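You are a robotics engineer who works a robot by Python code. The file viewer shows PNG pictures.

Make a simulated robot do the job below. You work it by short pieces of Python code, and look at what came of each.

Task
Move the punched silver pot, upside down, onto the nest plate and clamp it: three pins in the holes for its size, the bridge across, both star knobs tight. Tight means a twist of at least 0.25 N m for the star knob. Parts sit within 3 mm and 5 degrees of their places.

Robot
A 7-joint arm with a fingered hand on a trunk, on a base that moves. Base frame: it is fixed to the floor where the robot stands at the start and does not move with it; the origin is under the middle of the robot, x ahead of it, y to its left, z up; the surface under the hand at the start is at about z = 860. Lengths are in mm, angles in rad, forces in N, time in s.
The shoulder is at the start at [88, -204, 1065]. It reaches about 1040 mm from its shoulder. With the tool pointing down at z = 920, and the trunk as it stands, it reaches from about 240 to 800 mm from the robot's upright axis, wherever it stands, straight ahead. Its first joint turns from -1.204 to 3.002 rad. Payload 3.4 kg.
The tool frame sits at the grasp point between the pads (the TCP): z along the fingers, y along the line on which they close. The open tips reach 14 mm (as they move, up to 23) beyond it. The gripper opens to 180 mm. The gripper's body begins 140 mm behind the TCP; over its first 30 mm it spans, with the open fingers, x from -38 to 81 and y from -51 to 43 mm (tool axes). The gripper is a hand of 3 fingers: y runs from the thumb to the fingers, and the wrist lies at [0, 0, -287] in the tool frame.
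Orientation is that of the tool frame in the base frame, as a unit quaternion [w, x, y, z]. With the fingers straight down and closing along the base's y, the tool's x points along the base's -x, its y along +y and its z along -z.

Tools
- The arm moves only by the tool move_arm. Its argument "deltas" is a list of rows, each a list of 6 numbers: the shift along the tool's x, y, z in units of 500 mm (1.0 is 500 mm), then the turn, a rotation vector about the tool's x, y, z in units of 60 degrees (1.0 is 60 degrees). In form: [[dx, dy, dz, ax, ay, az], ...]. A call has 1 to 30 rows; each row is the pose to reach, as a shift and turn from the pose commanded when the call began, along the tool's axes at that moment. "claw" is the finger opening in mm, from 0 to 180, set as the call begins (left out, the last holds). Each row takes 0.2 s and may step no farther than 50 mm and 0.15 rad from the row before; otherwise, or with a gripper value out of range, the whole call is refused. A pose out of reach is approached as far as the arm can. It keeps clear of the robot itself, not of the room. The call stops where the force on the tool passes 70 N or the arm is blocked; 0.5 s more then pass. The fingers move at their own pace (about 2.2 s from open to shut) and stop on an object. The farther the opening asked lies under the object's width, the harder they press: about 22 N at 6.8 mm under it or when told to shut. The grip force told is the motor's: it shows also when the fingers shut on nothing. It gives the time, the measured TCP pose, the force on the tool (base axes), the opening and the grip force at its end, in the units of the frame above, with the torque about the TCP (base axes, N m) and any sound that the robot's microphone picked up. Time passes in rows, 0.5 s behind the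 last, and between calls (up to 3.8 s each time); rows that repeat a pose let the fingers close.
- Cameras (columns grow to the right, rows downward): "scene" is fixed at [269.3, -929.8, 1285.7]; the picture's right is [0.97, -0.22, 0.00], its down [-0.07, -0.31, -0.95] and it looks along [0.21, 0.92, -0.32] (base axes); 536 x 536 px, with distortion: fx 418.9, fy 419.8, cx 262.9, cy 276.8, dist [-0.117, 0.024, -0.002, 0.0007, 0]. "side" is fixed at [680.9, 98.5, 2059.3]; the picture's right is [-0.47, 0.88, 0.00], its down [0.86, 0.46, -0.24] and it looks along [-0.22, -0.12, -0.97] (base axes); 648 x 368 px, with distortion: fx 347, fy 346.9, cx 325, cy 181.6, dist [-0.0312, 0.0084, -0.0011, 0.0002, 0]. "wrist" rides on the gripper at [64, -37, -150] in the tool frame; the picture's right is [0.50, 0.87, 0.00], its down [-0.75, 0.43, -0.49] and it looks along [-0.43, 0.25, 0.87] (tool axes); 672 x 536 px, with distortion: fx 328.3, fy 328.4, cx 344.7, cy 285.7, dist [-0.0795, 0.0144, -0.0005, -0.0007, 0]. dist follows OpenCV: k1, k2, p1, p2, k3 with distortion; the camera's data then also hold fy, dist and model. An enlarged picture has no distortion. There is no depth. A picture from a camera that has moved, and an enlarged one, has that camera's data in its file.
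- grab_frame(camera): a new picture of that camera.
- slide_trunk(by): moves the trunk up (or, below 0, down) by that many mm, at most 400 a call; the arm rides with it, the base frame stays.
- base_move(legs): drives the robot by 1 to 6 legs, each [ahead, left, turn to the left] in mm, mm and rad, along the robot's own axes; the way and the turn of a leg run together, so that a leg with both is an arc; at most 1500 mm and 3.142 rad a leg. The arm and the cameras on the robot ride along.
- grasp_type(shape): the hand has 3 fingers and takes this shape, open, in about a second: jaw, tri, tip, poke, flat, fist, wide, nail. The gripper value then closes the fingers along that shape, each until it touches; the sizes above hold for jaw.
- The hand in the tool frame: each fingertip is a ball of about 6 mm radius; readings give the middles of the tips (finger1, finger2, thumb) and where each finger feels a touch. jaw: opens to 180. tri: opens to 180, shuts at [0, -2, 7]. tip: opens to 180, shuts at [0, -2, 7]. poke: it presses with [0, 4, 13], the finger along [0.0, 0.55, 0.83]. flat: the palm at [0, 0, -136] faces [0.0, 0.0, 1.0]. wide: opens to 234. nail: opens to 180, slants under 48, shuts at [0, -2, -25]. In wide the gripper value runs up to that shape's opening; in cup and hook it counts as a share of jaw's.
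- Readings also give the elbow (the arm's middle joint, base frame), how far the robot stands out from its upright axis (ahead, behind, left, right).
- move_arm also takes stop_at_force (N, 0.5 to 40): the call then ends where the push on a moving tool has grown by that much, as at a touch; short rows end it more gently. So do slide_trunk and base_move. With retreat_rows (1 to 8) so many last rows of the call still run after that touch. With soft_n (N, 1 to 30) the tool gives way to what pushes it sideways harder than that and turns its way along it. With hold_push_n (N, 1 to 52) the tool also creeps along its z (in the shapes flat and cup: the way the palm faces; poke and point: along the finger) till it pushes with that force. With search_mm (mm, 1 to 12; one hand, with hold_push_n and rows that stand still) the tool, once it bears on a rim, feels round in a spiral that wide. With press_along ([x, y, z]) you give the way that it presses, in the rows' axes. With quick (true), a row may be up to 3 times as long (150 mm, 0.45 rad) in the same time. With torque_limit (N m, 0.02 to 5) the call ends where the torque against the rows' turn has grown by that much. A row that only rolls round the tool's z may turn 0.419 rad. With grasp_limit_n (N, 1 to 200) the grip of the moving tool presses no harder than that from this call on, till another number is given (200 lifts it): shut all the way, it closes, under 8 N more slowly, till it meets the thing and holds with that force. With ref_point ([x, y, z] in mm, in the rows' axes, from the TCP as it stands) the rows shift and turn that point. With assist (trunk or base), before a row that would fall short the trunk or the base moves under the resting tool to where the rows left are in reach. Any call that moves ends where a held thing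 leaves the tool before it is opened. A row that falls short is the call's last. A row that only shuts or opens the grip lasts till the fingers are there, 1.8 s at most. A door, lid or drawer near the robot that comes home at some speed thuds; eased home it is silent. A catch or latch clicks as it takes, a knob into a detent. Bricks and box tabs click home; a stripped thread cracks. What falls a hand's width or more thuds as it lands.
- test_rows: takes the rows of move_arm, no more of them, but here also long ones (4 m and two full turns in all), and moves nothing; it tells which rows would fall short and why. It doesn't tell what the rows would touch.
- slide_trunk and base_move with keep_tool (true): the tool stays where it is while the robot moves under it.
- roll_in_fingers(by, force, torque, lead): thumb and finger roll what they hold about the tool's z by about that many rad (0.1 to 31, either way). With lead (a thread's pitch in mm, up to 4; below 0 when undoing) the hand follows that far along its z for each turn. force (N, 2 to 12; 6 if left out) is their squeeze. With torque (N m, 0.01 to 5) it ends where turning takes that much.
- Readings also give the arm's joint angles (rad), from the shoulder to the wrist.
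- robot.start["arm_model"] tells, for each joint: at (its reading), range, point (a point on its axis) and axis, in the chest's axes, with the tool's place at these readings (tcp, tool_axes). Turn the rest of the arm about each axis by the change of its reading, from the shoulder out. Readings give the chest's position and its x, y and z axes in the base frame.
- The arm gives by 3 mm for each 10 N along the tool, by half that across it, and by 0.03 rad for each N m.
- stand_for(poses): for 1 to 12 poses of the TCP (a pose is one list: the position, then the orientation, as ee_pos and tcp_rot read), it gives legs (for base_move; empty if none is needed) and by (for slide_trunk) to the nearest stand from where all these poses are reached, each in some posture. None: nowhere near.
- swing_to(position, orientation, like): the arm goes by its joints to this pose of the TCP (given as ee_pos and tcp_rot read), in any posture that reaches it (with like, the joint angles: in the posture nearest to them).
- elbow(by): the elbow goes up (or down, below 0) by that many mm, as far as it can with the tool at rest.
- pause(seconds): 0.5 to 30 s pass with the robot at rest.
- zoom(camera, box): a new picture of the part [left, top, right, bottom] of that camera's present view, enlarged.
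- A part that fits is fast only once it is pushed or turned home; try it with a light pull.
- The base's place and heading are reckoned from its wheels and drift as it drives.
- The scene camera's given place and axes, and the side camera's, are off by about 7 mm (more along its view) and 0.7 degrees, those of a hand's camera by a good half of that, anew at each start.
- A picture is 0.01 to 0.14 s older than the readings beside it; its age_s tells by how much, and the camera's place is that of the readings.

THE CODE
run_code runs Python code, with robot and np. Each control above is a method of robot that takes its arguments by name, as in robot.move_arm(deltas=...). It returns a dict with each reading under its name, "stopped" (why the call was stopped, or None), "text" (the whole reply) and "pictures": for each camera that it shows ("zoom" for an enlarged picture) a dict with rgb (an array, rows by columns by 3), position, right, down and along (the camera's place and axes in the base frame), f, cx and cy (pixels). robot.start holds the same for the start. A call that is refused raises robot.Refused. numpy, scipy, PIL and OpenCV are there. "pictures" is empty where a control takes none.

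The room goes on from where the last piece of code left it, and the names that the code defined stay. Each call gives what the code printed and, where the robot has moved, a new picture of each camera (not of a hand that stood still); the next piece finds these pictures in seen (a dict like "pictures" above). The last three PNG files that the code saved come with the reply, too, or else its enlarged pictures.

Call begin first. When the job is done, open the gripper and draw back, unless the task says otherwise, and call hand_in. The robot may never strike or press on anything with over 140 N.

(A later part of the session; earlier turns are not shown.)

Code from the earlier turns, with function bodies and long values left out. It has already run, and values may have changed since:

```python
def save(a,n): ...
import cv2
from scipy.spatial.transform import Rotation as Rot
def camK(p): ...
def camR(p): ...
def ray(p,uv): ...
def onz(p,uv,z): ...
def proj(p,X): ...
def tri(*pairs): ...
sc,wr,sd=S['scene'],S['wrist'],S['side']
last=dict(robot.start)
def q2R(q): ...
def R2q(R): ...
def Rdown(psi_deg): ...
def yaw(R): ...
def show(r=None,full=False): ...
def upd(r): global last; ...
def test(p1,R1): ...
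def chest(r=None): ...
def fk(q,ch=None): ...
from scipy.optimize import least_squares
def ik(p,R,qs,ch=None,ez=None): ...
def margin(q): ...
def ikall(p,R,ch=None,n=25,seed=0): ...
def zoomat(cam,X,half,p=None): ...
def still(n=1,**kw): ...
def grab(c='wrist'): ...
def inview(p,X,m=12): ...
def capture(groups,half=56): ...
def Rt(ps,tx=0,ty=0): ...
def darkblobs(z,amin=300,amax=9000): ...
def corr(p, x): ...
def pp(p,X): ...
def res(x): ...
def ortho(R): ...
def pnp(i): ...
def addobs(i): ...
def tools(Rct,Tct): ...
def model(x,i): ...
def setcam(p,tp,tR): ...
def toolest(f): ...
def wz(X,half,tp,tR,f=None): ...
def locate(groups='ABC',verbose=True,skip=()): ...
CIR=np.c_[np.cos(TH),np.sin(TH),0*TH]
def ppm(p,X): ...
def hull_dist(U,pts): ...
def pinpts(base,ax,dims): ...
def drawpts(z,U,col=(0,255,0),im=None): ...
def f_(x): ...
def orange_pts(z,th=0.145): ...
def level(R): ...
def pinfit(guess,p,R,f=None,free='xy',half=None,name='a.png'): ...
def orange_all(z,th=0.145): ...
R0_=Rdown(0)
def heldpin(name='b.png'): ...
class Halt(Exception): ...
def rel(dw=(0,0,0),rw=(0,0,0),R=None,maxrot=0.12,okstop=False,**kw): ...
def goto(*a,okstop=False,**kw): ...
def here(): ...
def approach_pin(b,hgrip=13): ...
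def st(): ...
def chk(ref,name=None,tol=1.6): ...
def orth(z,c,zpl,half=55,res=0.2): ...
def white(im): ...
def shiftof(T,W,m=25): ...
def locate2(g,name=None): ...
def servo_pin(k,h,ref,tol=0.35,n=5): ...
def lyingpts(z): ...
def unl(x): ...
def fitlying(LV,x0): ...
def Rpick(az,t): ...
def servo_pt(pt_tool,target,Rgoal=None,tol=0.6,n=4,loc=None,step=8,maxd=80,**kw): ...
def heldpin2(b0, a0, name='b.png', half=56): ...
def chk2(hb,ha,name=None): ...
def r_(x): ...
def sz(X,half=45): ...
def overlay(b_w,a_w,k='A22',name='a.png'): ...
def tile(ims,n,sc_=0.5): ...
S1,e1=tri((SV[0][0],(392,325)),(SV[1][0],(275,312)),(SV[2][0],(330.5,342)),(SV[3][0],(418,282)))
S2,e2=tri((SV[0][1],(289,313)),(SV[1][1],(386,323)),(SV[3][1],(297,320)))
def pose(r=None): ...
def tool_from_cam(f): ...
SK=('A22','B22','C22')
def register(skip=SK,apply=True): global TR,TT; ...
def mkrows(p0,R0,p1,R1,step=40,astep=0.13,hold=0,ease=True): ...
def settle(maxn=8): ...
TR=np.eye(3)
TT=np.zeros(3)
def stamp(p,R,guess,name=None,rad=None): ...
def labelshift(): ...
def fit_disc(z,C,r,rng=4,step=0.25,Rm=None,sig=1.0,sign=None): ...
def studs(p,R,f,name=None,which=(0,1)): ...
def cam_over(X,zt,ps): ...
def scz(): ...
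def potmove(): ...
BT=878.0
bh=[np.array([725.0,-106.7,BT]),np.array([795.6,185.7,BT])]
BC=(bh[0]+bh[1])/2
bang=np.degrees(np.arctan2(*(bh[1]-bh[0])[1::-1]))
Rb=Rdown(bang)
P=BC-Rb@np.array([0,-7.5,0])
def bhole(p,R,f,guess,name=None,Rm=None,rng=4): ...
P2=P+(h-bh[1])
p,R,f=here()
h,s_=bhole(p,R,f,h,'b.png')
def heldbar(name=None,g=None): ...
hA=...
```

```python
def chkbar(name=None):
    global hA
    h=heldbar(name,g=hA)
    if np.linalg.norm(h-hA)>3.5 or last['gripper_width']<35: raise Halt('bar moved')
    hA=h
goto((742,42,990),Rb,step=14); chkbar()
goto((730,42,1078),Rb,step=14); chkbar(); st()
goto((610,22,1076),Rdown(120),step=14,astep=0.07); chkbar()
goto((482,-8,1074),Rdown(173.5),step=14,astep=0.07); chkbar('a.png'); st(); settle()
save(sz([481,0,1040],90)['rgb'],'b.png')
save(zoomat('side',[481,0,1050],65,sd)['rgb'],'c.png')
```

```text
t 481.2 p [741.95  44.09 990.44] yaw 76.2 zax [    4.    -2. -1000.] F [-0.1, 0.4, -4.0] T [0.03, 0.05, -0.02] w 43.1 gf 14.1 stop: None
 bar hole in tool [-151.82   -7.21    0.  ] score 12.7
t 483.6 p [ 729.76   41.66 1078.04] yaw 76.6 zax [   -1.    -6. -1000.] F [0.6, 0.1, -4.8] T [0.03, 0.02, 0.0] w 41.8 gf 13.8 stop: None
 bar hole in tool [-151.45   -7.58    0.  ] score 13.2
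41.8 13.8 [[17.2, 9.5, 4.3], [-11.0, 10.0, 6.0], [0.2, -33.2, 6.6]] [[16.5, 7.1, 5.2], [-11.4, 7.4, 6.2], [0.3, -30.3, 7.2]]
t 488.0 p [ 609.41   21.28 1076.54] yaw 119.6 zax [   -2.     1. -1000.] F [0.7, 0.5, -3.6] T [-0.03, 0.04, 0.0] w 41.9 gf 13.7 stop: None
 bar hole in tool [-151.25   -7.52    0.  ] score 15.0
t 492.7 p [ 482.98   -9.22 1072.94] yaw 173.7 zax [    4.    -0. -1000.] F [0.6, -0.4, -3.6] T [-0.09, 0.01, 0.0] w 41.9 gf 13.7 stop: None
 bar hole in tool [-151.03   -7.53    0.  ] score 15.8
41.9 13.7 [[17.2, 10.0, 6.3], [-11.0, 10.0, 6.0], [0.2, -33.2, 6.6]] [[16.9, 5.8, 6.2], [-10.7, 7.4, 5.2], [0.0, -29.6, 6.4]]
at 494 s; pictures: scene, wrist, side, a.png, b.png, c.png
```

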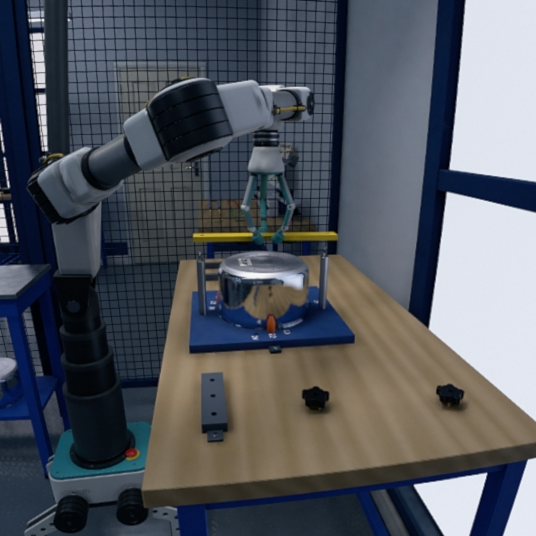

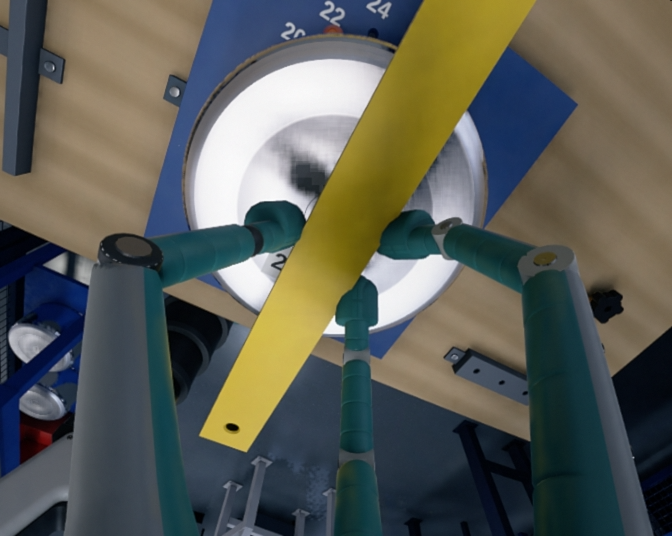

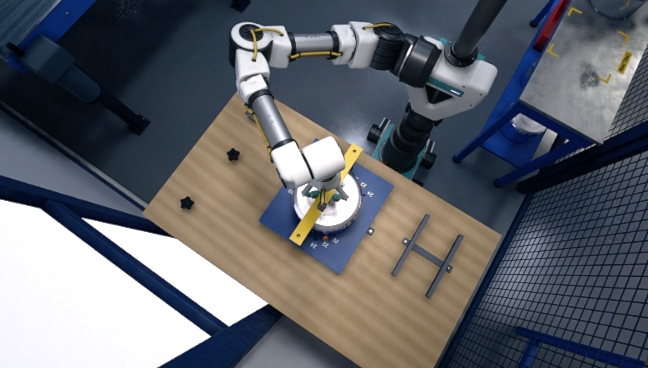

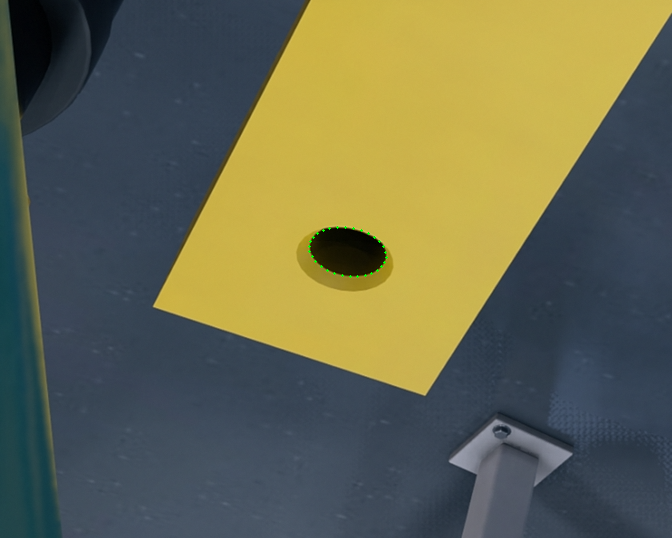

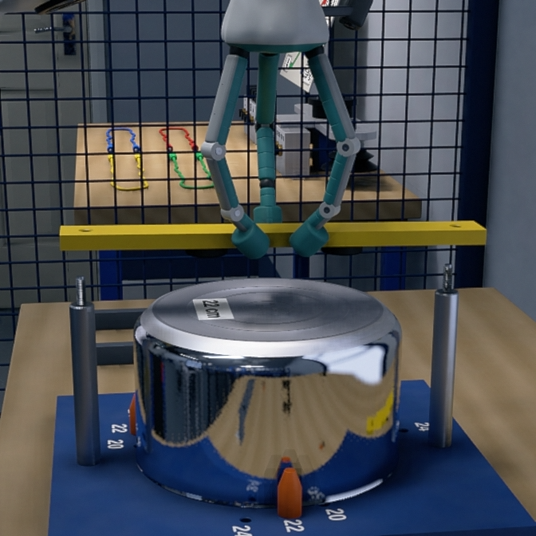

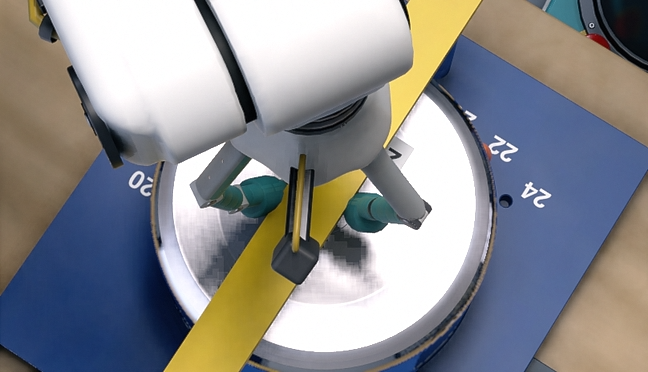

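```python
rel([0,-45,0],step=12); settle()
def sdz(X,half=54): return zoomat('side',X,half,sd)
ZS1,ZS2=sdz(S1),sdz(S2); ZC1,ZC2=sz(S1),sz(S2)
def crop(z,X,h=40,k=6):
    u=ppm(z,np.array(X,float)[None])[0]; x0,y0=int(round(u[0]))-h,int(round(u[1]))-h
    im=cv2.copyMakeBorder(z['rgb'],h,h,h,h,0)[y0+h:y0+3*h,x0+h:x0+3*h]
    return cv2.resize(im,None,fx=k,fy=k,interpolation=cv2.INTER_CUBIC),(x0,y0)
cr=[crop(ZS1,S1),crop(ZS2,S2),crop(ZC1,S1),crop(ZC2,S2)]
print([c[1] for c in cr]); save(tile([c[0] for c in cr],2,1),'a.png')
```

```text
t 495.6 p [ 485.19  -54.11 1073.04] yaw 173.6 zax [    4.    -0. -1000.] F [0.3, 0.5, -4.0] T [-0.06, 0.01, 0.0] w 41.9 gf 13.6 stop: None
[(284, 146), (285, 145), (230, 229), (226, 229)]
at 497 s; pictures: scene, wrist, side, a.png
```

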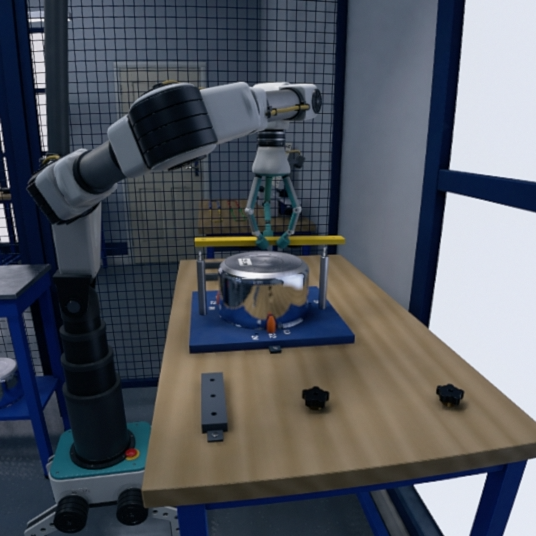

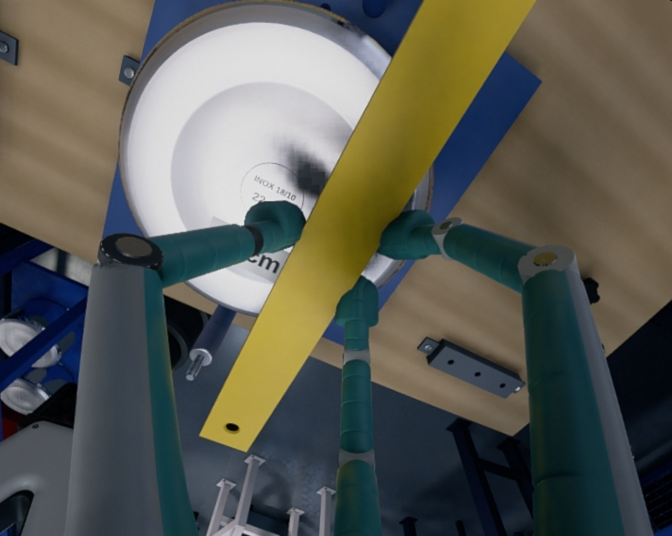

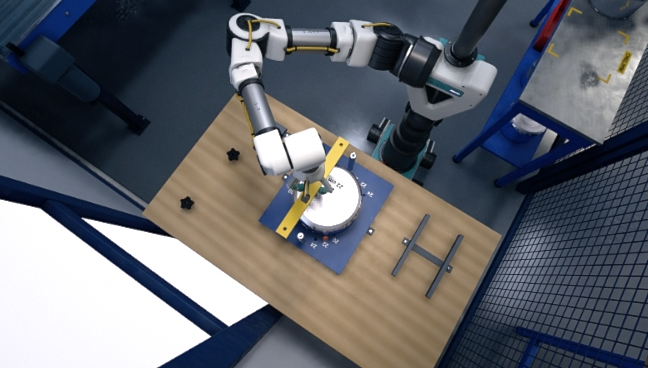

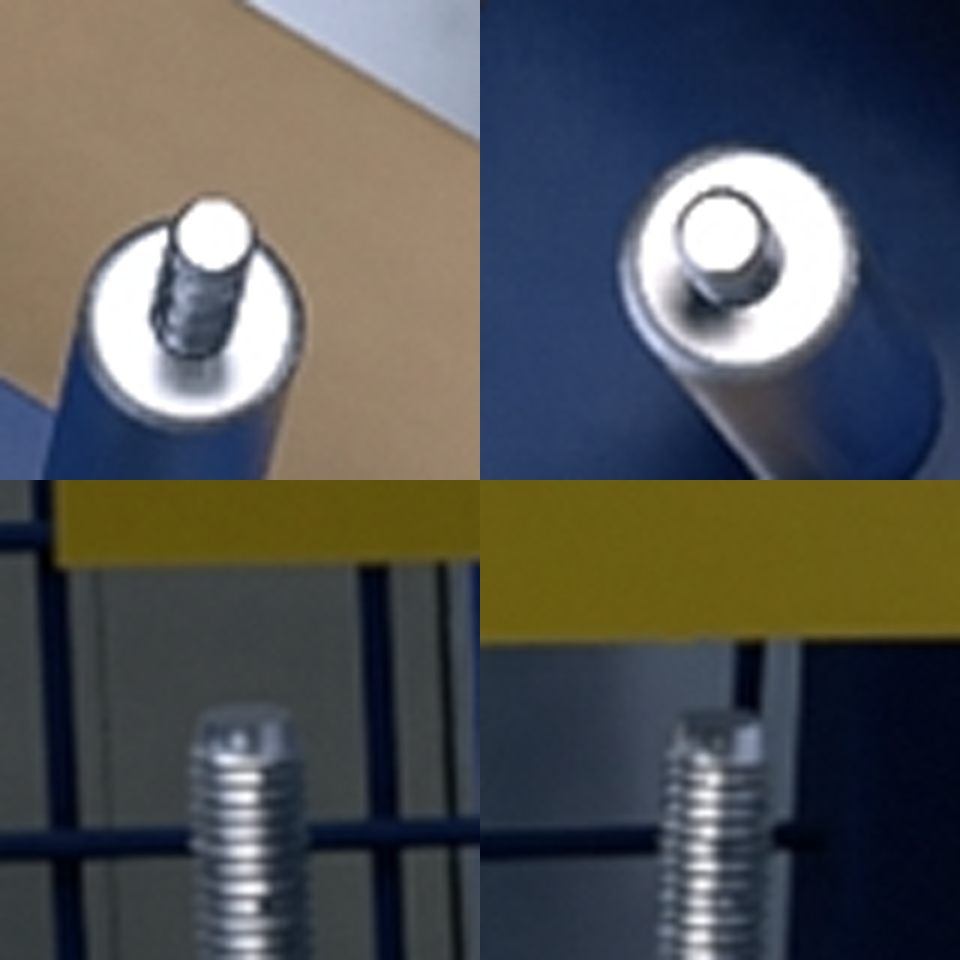

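```python
OBSUV=[(ZS1,S1,(319.25,184.4)),(ZS2,S2,(324.75,183.4)),(ZC1,S1,(270.4,267.4)),(ZC2,S2,(265.25,268.25))]
DC=[np.array(uv)-ppm(z,X[None])[0] for z,X,uv in OBSUV]; print(DC)
def four():
    out=[]
    for z,d in zip((sdz(S1),sdz(S2),sz(S1),sz(S2)),DC):
        z=dict(z); z['cx']+=d[0]; z['cy']+=d[1]; out.append(z)
    return out
def yellow_pts(z):
    im=cv2.GaussianBlur(z['rgb'].astype(np.float32),(0,0),0.7); R_,G_,B_=im[...,0],im[...,1],im[...,2]
    m=((B_<0.52*R_)&(G_>0.72*R_)&(R_>35)).astype(np.uint8); m=cv2.morphologyEx(m,cv2.MORPH_OPEN,np.ones((3,3)))
    cs,_=cv2.findContours(m,cv2.RETR_EXTERNAL,cv2.CHAIN_APPROX_NONE); c=max(cs,key=cv2.contourArea)[:,0].astype(float)
    k=(c[:,0]>3)&(c[:,1]>3)&(c[:,0]<m.shape[1]-4)&(c[:,1]<m.shape[0]-4); return c[k][::3]
BL=341.2
def boxpts(c,Rm,L=None,W=36,T=12):
    L=L or BL; return np.array([[sx*L/2,sy*W/2,-sz_*T] for sx in(-1,1) for sy in(-1,1) for sz_ in(0,1)])@Rm.T+c
SANG=np.arctan2(*(S2-S1)[1::-1]); RS=Rot.from_euler('z',SANG).as_matrix()
def barfit(c0_,name='a.png'):
    Z=four(); C=[yellow_pts(z) for z in Z]
    C=[c[np.linalg.norm(c-ppm(z,X[None])[0],axis=1)<200] for c,z,X in zip(C,Z,(S1,S2,S1,S2))]
    def un(x): return c0_+x[:3],RS@Rot.from_rotvec(x[3:6]).as_matrix()
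    def r(x):
        c,Rm=un(x); return np.r_[np.concatenate([hull_dist(ppm(z,boxpts(c,Rm,BL+x[6])),p_)-x[7] for z,p_ in zip(Z,C)]),x[3]/0.02,x[6]/0.3]
    x=np.zeros(8)+1e-4
    for fs in (8,1.0): x=least_squares(r,x,loss='cauchy',f_scale=fs,x_scale=[1,1,1,.01,.01,.01,1,1],jac='3-point').x
    c,Rm=un(x); hs=[c+Rm@[s*150.38,0,-12] for s in(-1,1)]
    print('bar top c',c,'rpy deg',np.degrees(x[3:6]),'dL %.2f bias %.2f'%(x[6],x[7]),'med %.2f'%np.median(np.abs(r(x))),'| lower hole - stud:',hs[0]-S1,hs[1]-S2)
    if name:
        ims=[]
        for z,p_,X in zip(Z,C,(S1,S2,S1,S2)):
            im=z['rgb'].copy(); U=ppm(z,boxpts(c,Rm,BL+x[6])); cv2.polylines(im,[cv2.convexHull(U.astype(np.float32)).round().astype(np.int32)],True,(255,0,0),1)
            for s in (-1,1): drawpts(z,ppm(z,CIR@Rm.T*6+c+Rm@[s*150.38,0,0])[::6],im=im)
            ims.append(crop({**z,'rgb':im},X+[0,0,5],110,2)[0])
        save(tile(ims,2,1),name)
    return c,Rm
rel([-2,45,-10],step=12); settle()
p,R=pose(); cb,Rm=barfit(p+R@np.array([0,-11,0]))
```

```text
[array([-4.49, -1.96]), array([-0.13, -1.72]), array([ 0.26, -1.42]), array([-0.52, -0.64])]
t 498.8 p [ 481.58   -8.92 1061.94] yaw 173.6 zax [    4.    -0. -1000.] F [-0.1, 0.4, -5.0] T [-0.02, 0.03, 0.04] w 41.9 gf 14.4 stop: None
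bar top c [ 485.24    2.42 1062.69] rpy deg [ 1.23  0.92 -0.13] dL 0.05 bias -1.41 med 0.61 | lower hole - stud: [ 4.11  1.39 14.2 ] [4.02 0.74 9.65]
at 500 s; pictures: scene, wrist, side, a.png
```

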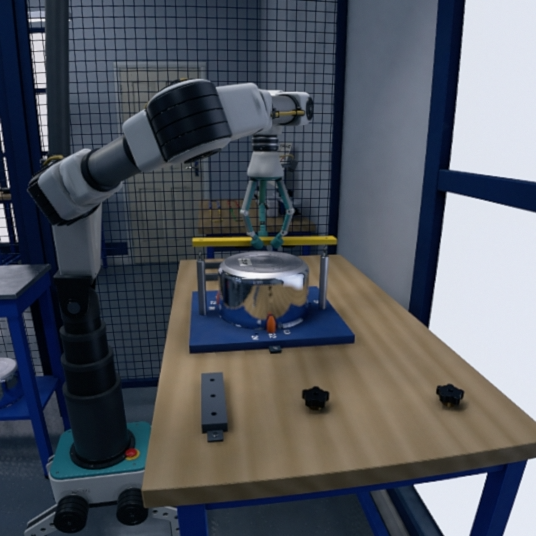

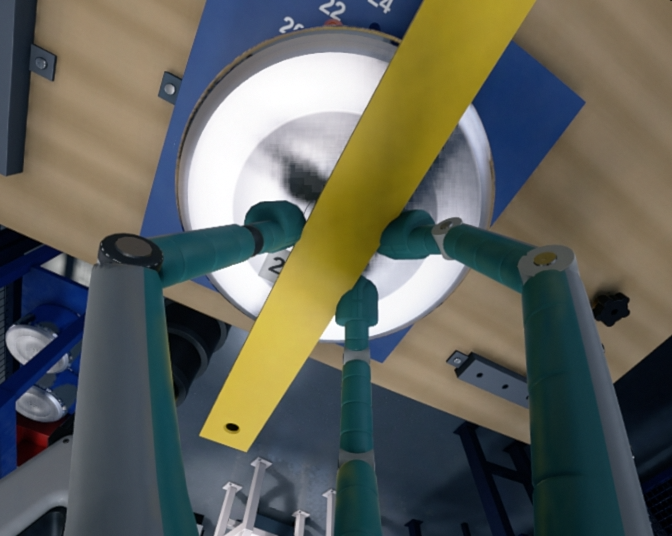

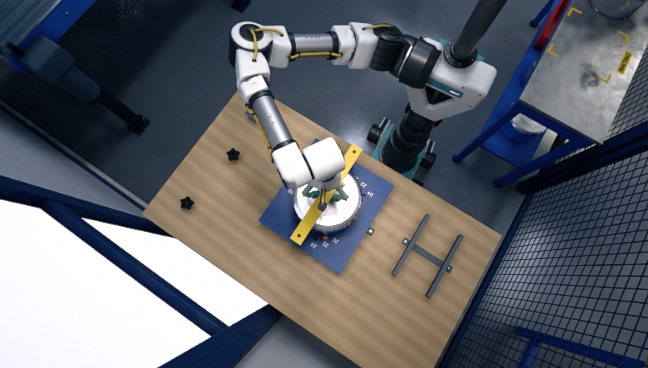

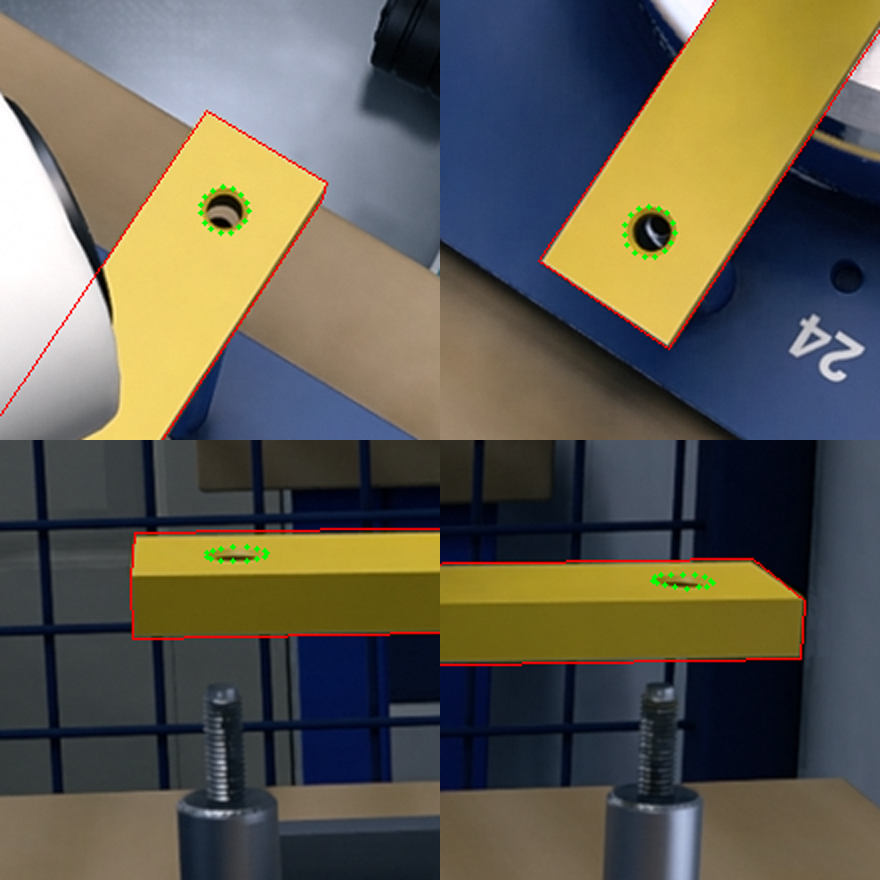

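```python
MID=(S1+S2)/2
def servo_bar(cb,Rm,h,n=4,tol=0.6):
    for i in range(n):
        p,R=pose(); e=MID+[0,0,12+h]-cb; rw=Rot.from_matrix(RS@Rm.T).as_rotvec()
        worst=max(np.linalg.norm((e+np.cross(rw,s*150*RS[:,0]))[:2]) for s in(-1,1))
        print('  e',e,'rw',np.degrees(rw),'worst %.2f'%worst)
        if np.linalg.norm(e)>25: raise Halt('far')
        if worst<tol and abs(e[2])<1.5 and abs(rw@RS[:,1])<0.007: break
        g=1 if np.linalg.norm(e)>2 else 0.7
        rw=rw*g; d=e*g+(cb-p)-Rot.from_rotvec(rw).as_matrix()@(cb-p)
        rel(d,rw,R,step=4,hold=4,verbose=False,stop_at_force=4); upd(robot.pause(seconds=0.6))
        cb,Rm=barfit(cb+e*g)
    return cb,Rm
cb,Rm=servo_bar(cb,Rm,3.5)
```

```text
e [-4.24 -0.79 -8.42] rw [-1.31 -0.81  0.13] worst 4.42
bar top c [ 480.67    1.91 1054.62] rpy deg [0.41 0.1  0.18] dL -0.08 bias -1.51 med 0.55 | lower hole - stud: [-0.4  -0.11  3.96] [-0.31  0.85  3.73]
  e [ 0.34 -0.28 -0.34] rw [-0.42 -0.07 -0.18] worst 0.81
bar top c [ 481.21    1.79 1054.07] rpy deg [0.65 0.1  0.18] dL 0.00 bias -1.61 med 0.58 | lower hole - stud: [ 0.16 -0.17  3.4 ] [0.24 0.76 3.19]
  e [-0.21 -0.16  0.21] rw [-0.65 -0.04 -0.18] worst 0.67
bar top c [ 480.88    1.72 1054.42] rpy deg [-0.06 -0.24  0.15] dL -0.11 bias -1.53 med 0.51 | lower hole - stud: [-0.11 -0.31  2.85] [-0.04  0.47  4.43]
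  e [ 0.12 -0.1  -0.14] rw [ 0.08  0.23 -0.15] worst 0.49
at 506 s; pictures: scene, wrist, side, a.png
```

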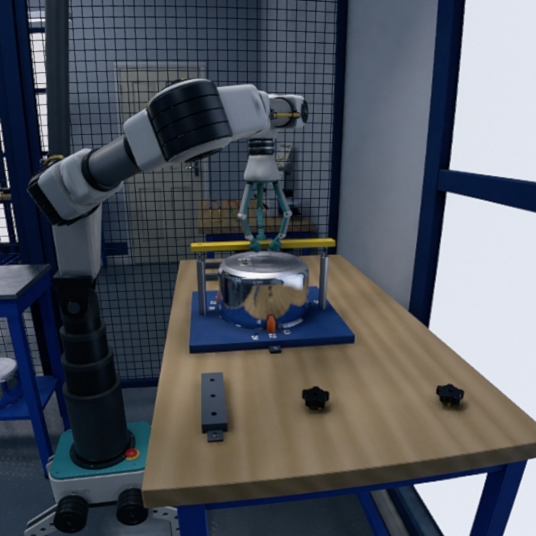

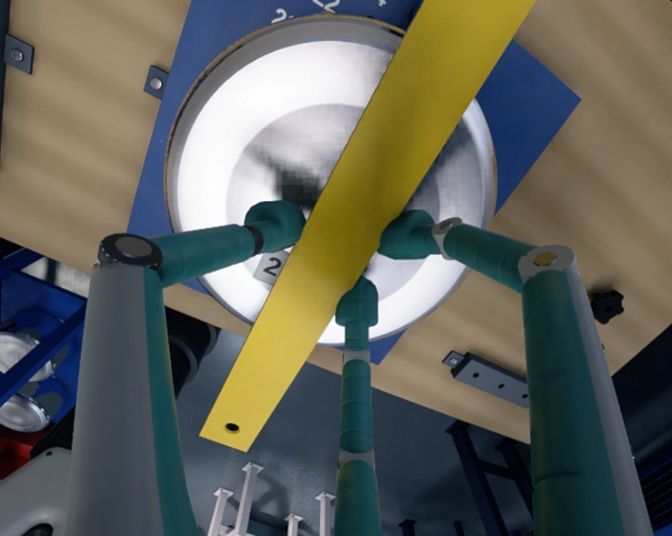

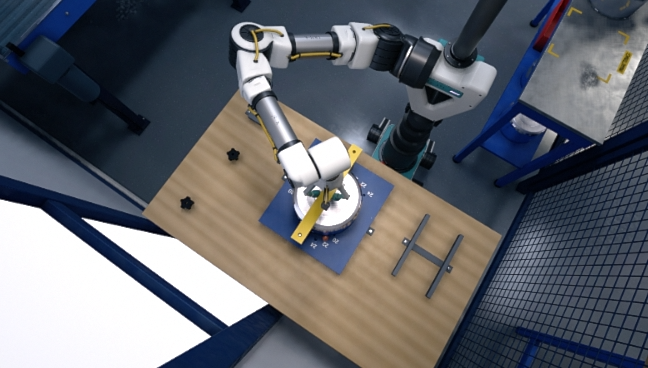

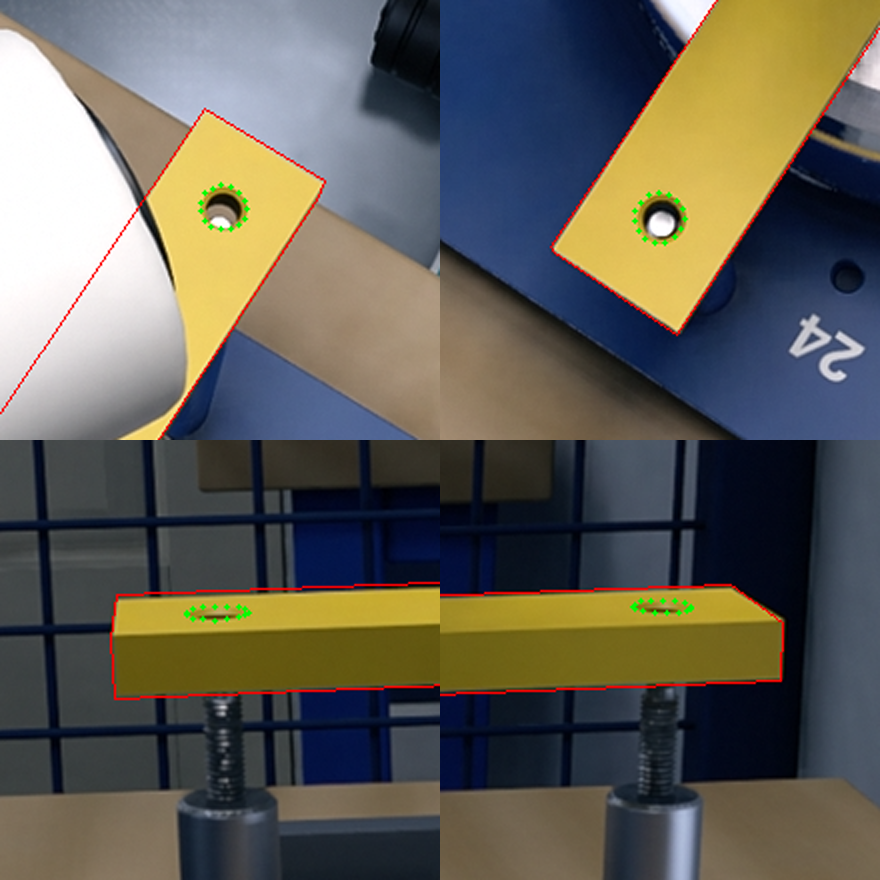

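```python
rel([0,0,-10],step=1.5,hold=3,stop_at_force=3,okstop=True); print(last.get('mean force'))
cb,Rm=barfit(cb-[0,0,10])
if not last['stopped'] and abs(np.degrees(Rot.from_matrix(RS.T@Rm).as_rotvec()[1]))<1:
    e=MID-cb
    rel([e[0]*0.6,e[1]*0.6,-22],step=1.5,hold=3,stop_at_force=5,okstop=True); print(last.get('mean force')); st()
    cb,Rm=barfit(np.array([*MID[:2],1027.]),'b.png')
```

```text
t 508.0 p [ 477.48   -9.53 1043.54] yaw 173.8 zax [  19.  -29. -999.] F [-0.2, 0.0, -3.9] T [-0.03, 0.01, -0.01] w 41.9 gf 13.9 stop: None
[-0.13, 0.01, -3.86]
bar top c [ 480.96    2.26 1044.83] rpy deg [-0.39 -0.34  0.01] dL -0.13 bias -1.22 med 0.58 | lower hole - stud: [ 0.02  0.52 -7.01] [ 0.02  0.56 -4.89]
t 511.6 p [ 476.68  -10.63 1027.34] yaw 173.8 zax [  19.  -29. -999.] F [1.3, -0.8, -2.3] T [0.0, 0.02, 0.0] w 42.2 gf 14.2 stop: stopped in row 16: the force on the tool changed by as much as was asked; the commanded pose now lies on the row's line, as far along as the tool got
None
42.2 14.2 [[17.2, 10.5, 6.5], [-10.7, 11.0, 5.5], [-0.4, -32.5, 6.2]] [[17.4, 6.4, 5.7], [-10.9, 7.3, 5.9], [-0.2, -29.4, 7.3]]
bar top c [ 480.85    1.46 1028.06] rpy deg [0.25 0.02 0.09] dL 0.21 bias -1.20 med 0.54 | lower hole - stud: [ -0.18  -0.34 -22.81] [ -0.13   0.11 -22.62]
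at 512 s; pictures: scene, wrist, side, a.png, b.png
```

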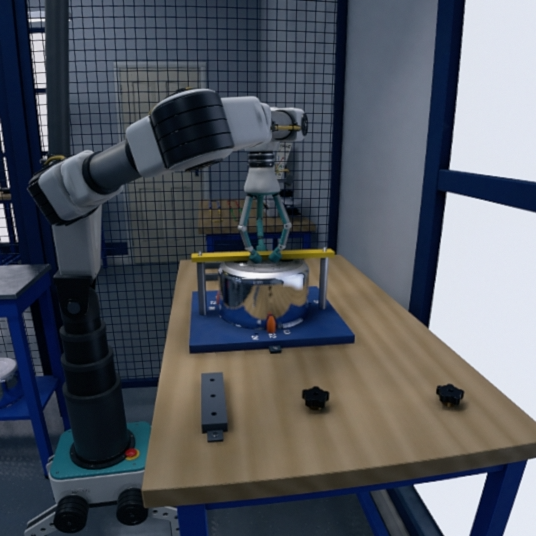

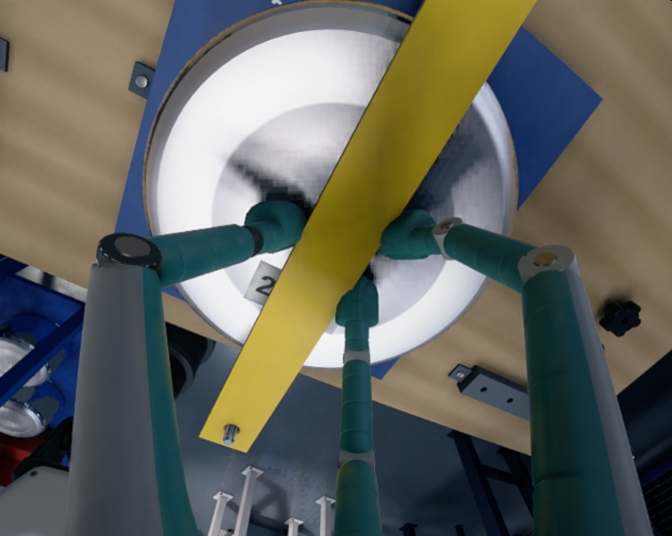

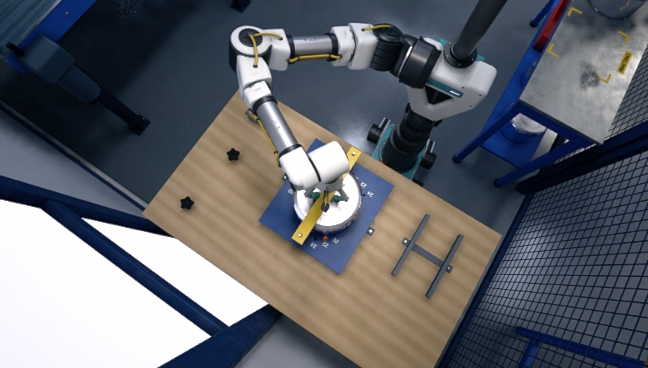

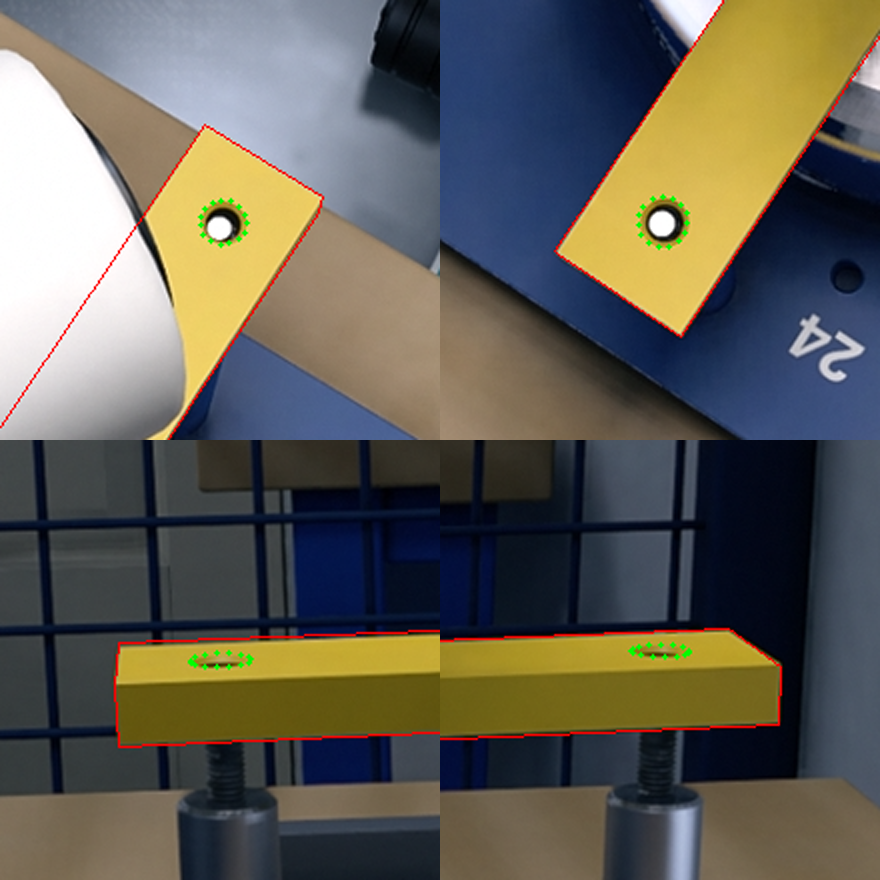

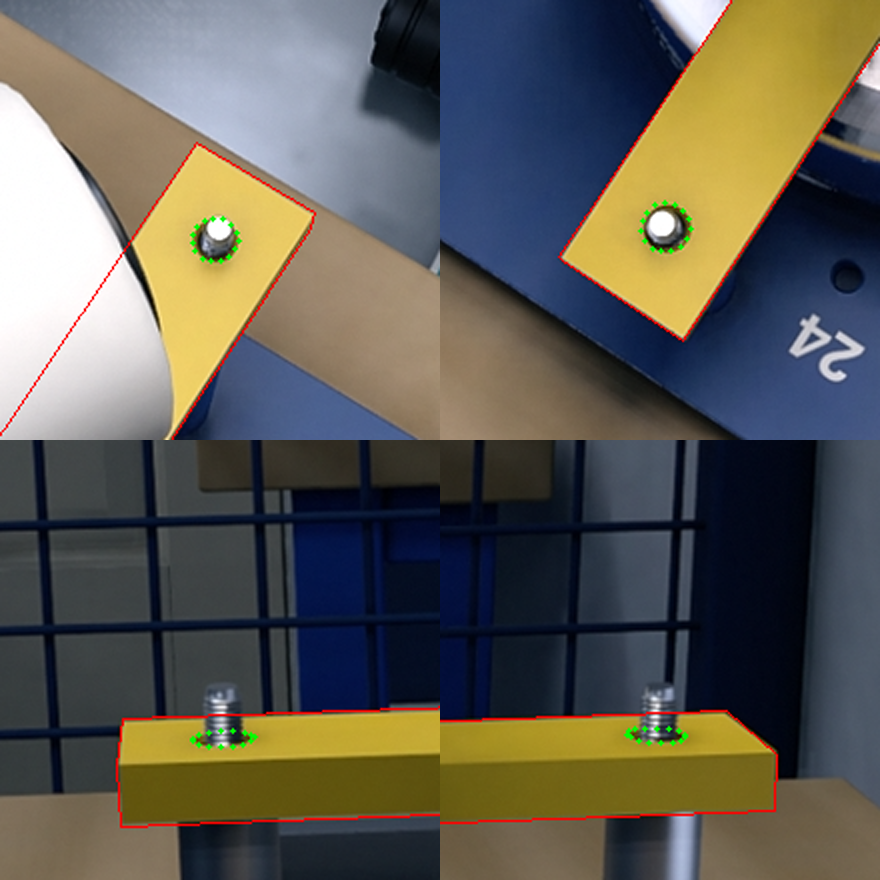

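```python
rel([0,0,-0.6],hold=1,verbose=False); still(4,claw=72); show(); st()
rel([0,0,20],step=4,stop_at_force=3,hold=0); rel([0,0,55],step=14)
cb,Rm=barfit(np.array([*MID[:2],1027.5]),None)
goto((490,-150,1100),Rdown(120),step=18,astep=0.1,claw=110); settle()
save(sz([481,0,1000],85)['rgb'],'a.png')
KN=[np.array([483.,-380,888]),np.array([709.,-430,888])]
save(np.hstack([sz(KN[0])['rgb'],sz(KN[1])['rgb']]),'b.png')
cp,cR=chest(); print(cp)
for dy in (0,-100,-200,-300):
    for P in [(483,-380,890),(709,-430,890),(331,15,1060),(631,-12,1060)]:
        print(dy,P,*ik(np.array(P),Rdown(90),np.array(last['joint angles']),(cp+[0,dy,0],cR)))
```

```text
t 513.9 p [ 476.68  -10.23 1027.64] yaw 173.8 zax [  19.  -29. -999.] F [0.3, 0.8, 0.1] T [0.01, 0.01, 0.01] w 71.8 gf 0.1 stop: None
71.8 0.1 [[35.0, 21.1, 7.0], [-37.0, 22.4, 7.7], [0.5, -41.7, 7.1]] None
t 515.5 p [ 475.98  -10.43 1047.64] yaw 173.8 zax [  19.  -29. -999.] F [0.5, -0.1, -0.6] T [-0.02, 0.0, -0.02] w 71.7 gf 0.1 stop: None
t 517.3 p [ 476.98  -10.23 1101.44] yaw 173.8 zax [  19.  -29. -999.] F [-0.5, 0.7, 0.4] T [-0.01, -0.01, 0.0] w 71.7 gf 0.1 stop: None
bar top c [ 480.76    1.01 1027.81] rpy deg [1.65 0.04 0.13] dL 0.15 bias -1.24 med 0.60 | lower hole - stud: [ -0.25  -0.61 -23.02] [ -0.19   0.06 -22.9 ]
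t 520.7 p [ 489.61 -149.2  1099.74] yaw 120.0 zax [    1.     2. -1000.] F [0.4, -0.2, -0.3] T [0.01, -0.01, -0.02] w 110.4 gf 0.0 stop: None
[  35.6  155.7 1188.3]
0 (483, -380, 890) [ 2.04  1.44 -2.04  1.48 -1.52  1.5   0.02] 0.0 [ 130. -423. 1201.]
0 (709, -430, 890) [ 1.67  0.64 -2.57  0.07 -0.59  1.5  -0.6 ] 9.4 [ 372. -260. 1165.]
0 (331, 15, 1060) [ 2.36  0.92 -1.89  2.25 -1.08  1.53  1.24] 0.0 [ 252. -334. 1346.]
0 (631, -12, 1060) [ 2.08  0.61 -1.88  1.25 -1.23  1.63  0.6 ] 0.0 [ 359. -241. 1315.]
-100 (483, -380, 890) [ 2.03  1.37 -2.03  1.69 -1.51  1.47  0.3 ] 0.0 [ 155. -516. 1210.]
-100 (709, -430, 890) [ 1.74  0.74 -1.94  0.54 -1.28  1.48 -0.23] 0.0 [ 356. -383. 1202.]
-100 (331, 15, 1060) [ 2.36  0.6  -1.88  2.15 -1.01  1.38  1.4 ] 0.0 [ 311. -339. 1397.]
-100 (631, -12, 1060) [ 2.06  0.42 -1.86  1.19 -1.19  1.61  0.72] 0.0 [ 390. -274. 1322.]
-200 (483, -380, 890) [ 1.99  1.23 -2.01  1.83 -1.49  1.43  0.57] 0.0 [ 204. -598. 1224.]
-200 (709, -430, 890) [ 1.78  0.73 -1.94  0.81 -1.31  1.44  0.04] 0.0 [ 357. -480. 1214.]
-200 (331, 15, 1060) [ 2.35  0.31 -1.85  1.99 -0.95  1.3   1.49] 0.0 [ 344. -335. 1423.]
-200 (631, -12, 1060) [ 2.04  0.2  -1.85  1.05 -1.15  1.6   0.8 ] 0.0 [ 410. -292. 1323.]
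-300 (483, -380, 890) [ 1.95  1.03 -1.97  1.89 -1.47  1.39  0.82] 0.0 [ 270. -660. 1239.]
-300 (709, -430, 890) [ 1.79  0.64 -1.93  0.94 -1.32  1.43  0.25] 0.0 [ 376. -552. 1221.]
-300 (331, 15, 1060) [ 2.33  0.05 -1.82  1.76 -0.91  1.29  1.52] 0.0 [ 356. -334. 1425.]
-300 (631, -12, 1060) [ 2.01 -0.06 -1.84  0.79 -1.12  1.63  0.81] 0.0 [ 414. -294. 1312.]
at 522 s; pictures: scene, wrist, side, a.png, b.png
```

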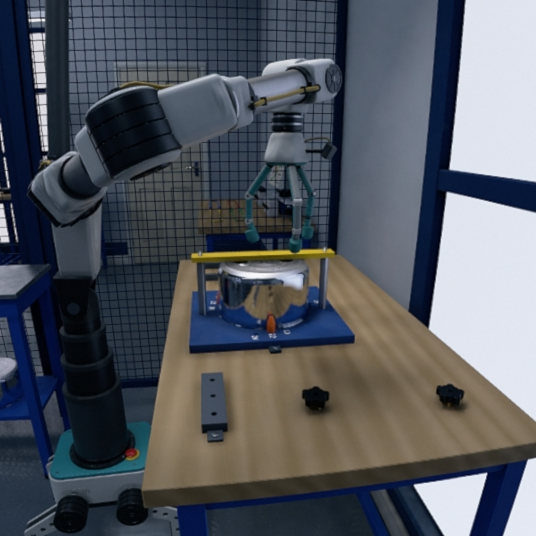

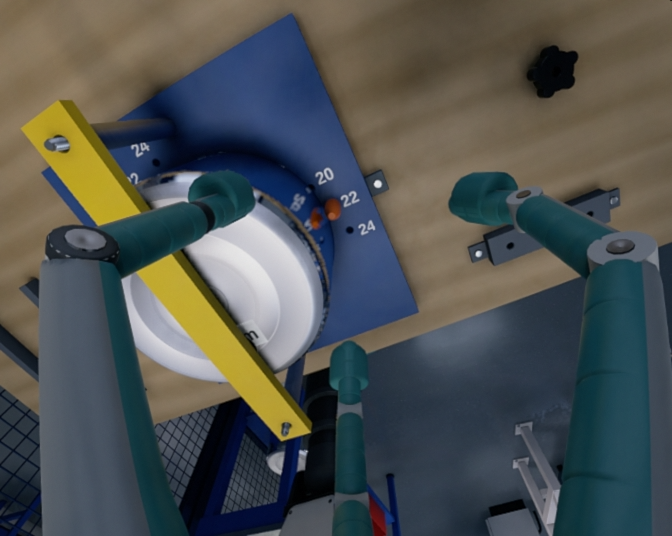

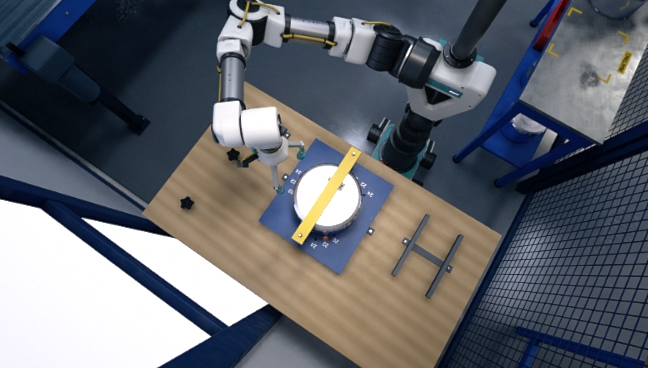

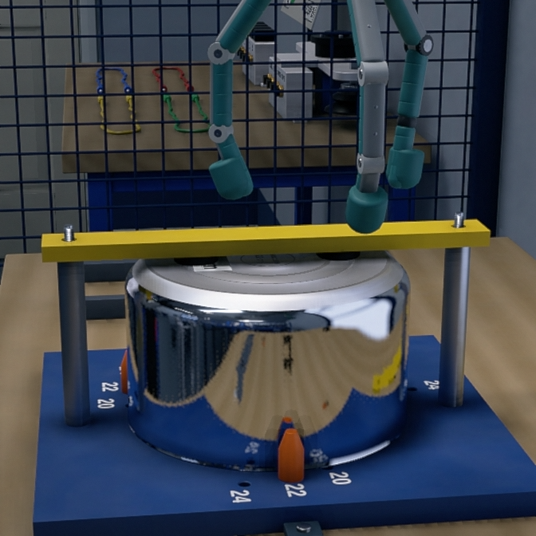

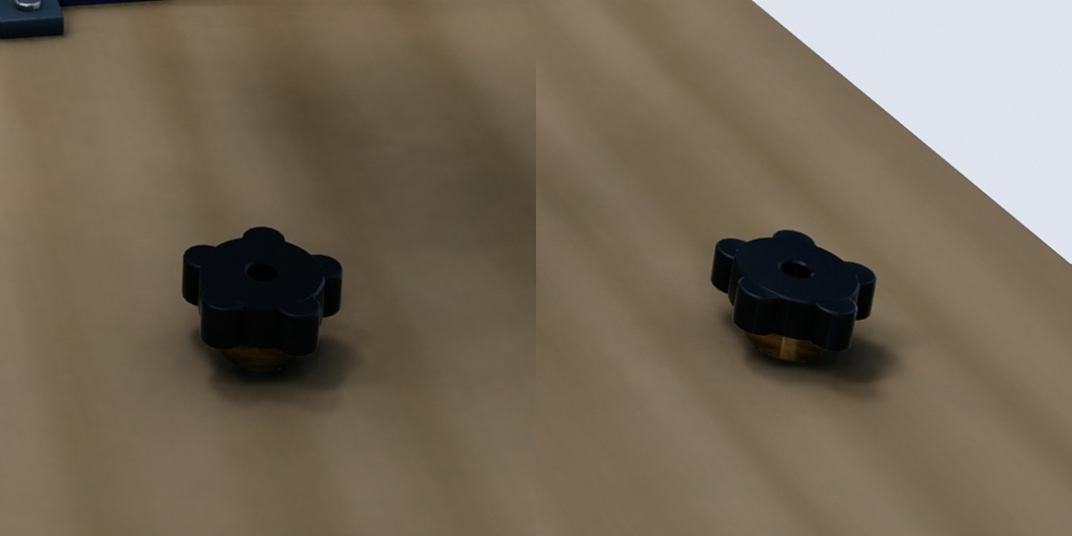

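```python
goto((490,-100,1110),Rdown(60),step=18,astep=0.1)
r=upd(robot.base_move(legs=[[-10,-160,0]])); show(); upd(robot.pause(seconds=4)); settle(); print(last['robot x, y, heading'],last['chest position'])
goto((485,-200,1100),Rdown(55),step=18,claw=180); settle()
p,R,f=here(); s1,s2=studs(p,R,f,'a.png')
p,R,f=locate(skip=SK+('A20','B20','C20'))
```

```text
t 525.7 p [ 489.59  -99.5  1111.14] yaw 60.0 zax [    3.     2. -1000.] F [0.3, 0.3, -0.4] T [-0.02, -0.03, 0.0] w 110.4 gf 0.1 stop: None
t 528.0 p [ 480.33 -241.63 1113.34] yaw 60.1 zax [    2.    -8. -1000.] F [-0.5, 1.0, -0.6] T [-0.09, -0.01, 0.0] w 110.5 gf 0.1 stop: None
[-0.7, 11.1, -0.001] [25.1, 2.4, 1194.6]
t 534.5 p [ 484.43 -199.02 1101.74] yaw 55.2 zax [    1.    -2. -1000.] F [0.2, -0.4, 0.5] T [0.0, -0.01, -0.04] w 180.1 gf 0.0 stop: None
 stud 1 [0.88 1.04 0.  ] score 11.2
 stud 2 [0.72 2.8  0.  ] score 11.6
locate 1 ['A24'] rms 0.00 [ 484.74 -201.44 1101.76] zax [    0.75    -2.21 -1000.  ] yaw 55.2 d [-0.79 -1.01 -0.31]
at 536 s; pictures: scene, wrist, side, a.png
```

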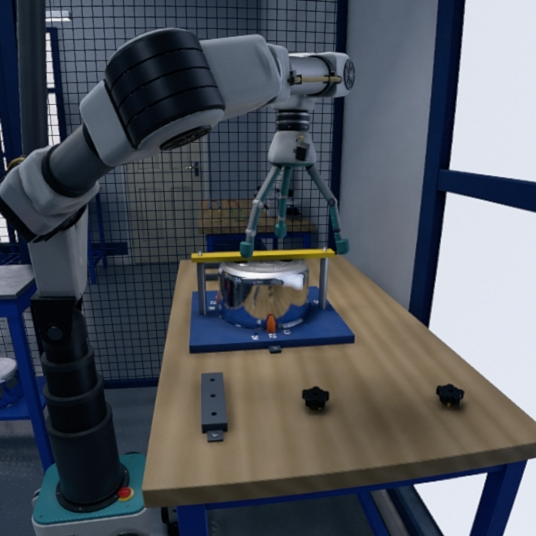

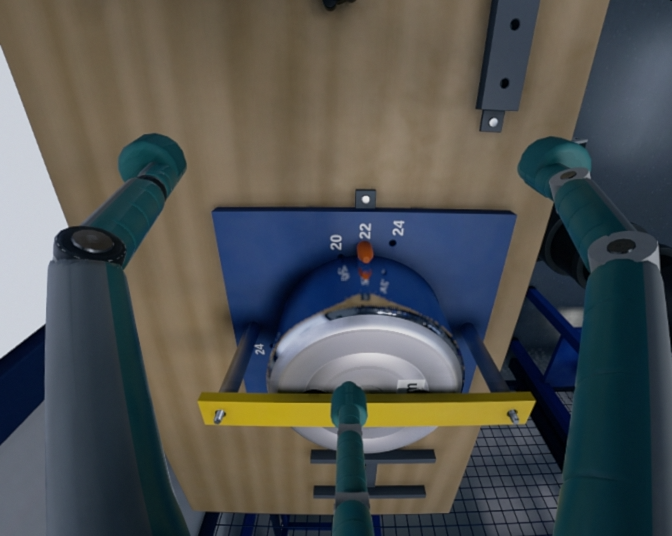

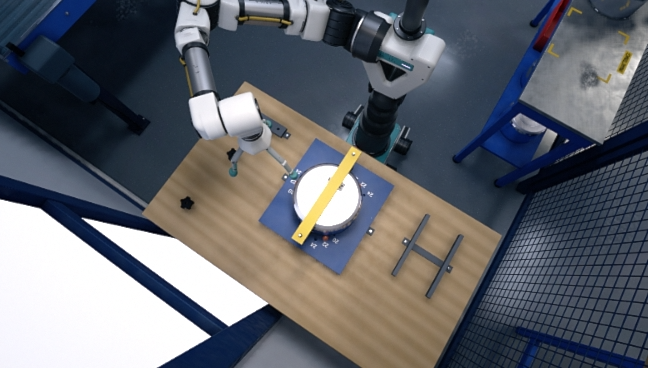

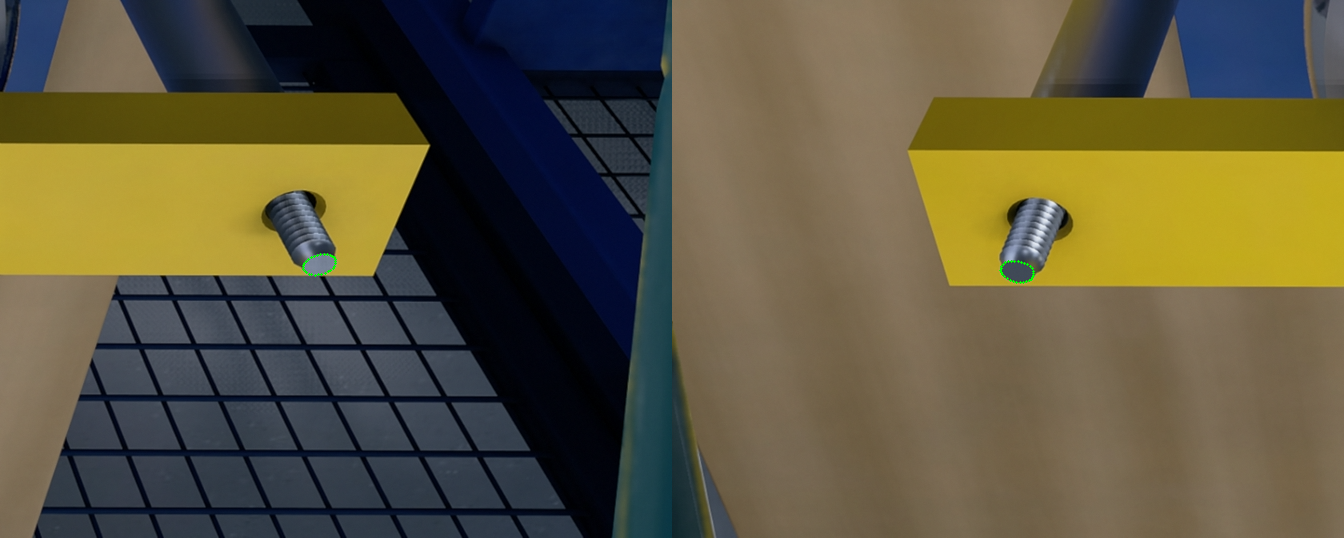

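```python
Rz=Rot.from_rotvec([0,0,-0.003]).as_matrix(); m_=(s1+s2)/2
TR=Rz@TR; TT=Rz@(TT-m_)+MID; print(TT)
goto((483,-380,1020),Rdown(55),step=18,claw=100); goto((483,-380,950),Rdown(55),step=14); settle()
p,R,f=here(); KV=[wz(KN[0]-[0,0,8],65,p,R,f)]
goto((483,-380,950),Rdown(175),step=14,astep=0.12); settle()
p,R,f=here(); KV.append(wz(KN[0]-[0,0,8],65,p,R,f))
def gam(im,g=0.5): return (255*(im/255.)**g).astype(np.uint8)
save(gam(np.hstack([z['rgb'] for z in KV])),'a.png')
```

```text
[-0.55  0.27 -0.56]
t 539.7 p [ 481.71 -378.74 1019.14] yaw 55.0 zax [   -2.     4. -1000.] F [0.9, -0.5, 0.8] T [0.0, 0.05, 0.01] w 99.4 gf 0.0 stop: None
t 541.6 p [ 483.1  -381.14  948.84] yaw 55.0 zax [   -1.     2. -1000.] F [-0.2, 1.0, -0.4] T [0.02, 0.0, 0.03] w 99.3 gf 0.0 stop: None
t 548.7 p [ 483.   -379.94  950.94] yaw 174.9 zax [    4.    -2. -1000.] F [0.3, 0.9, 0.4] T [-0.01, 0.01, -0.01] w 99.3 gf 0.1 stop: None
at 550 s; pictures: scene, wrist, side, a.png
```

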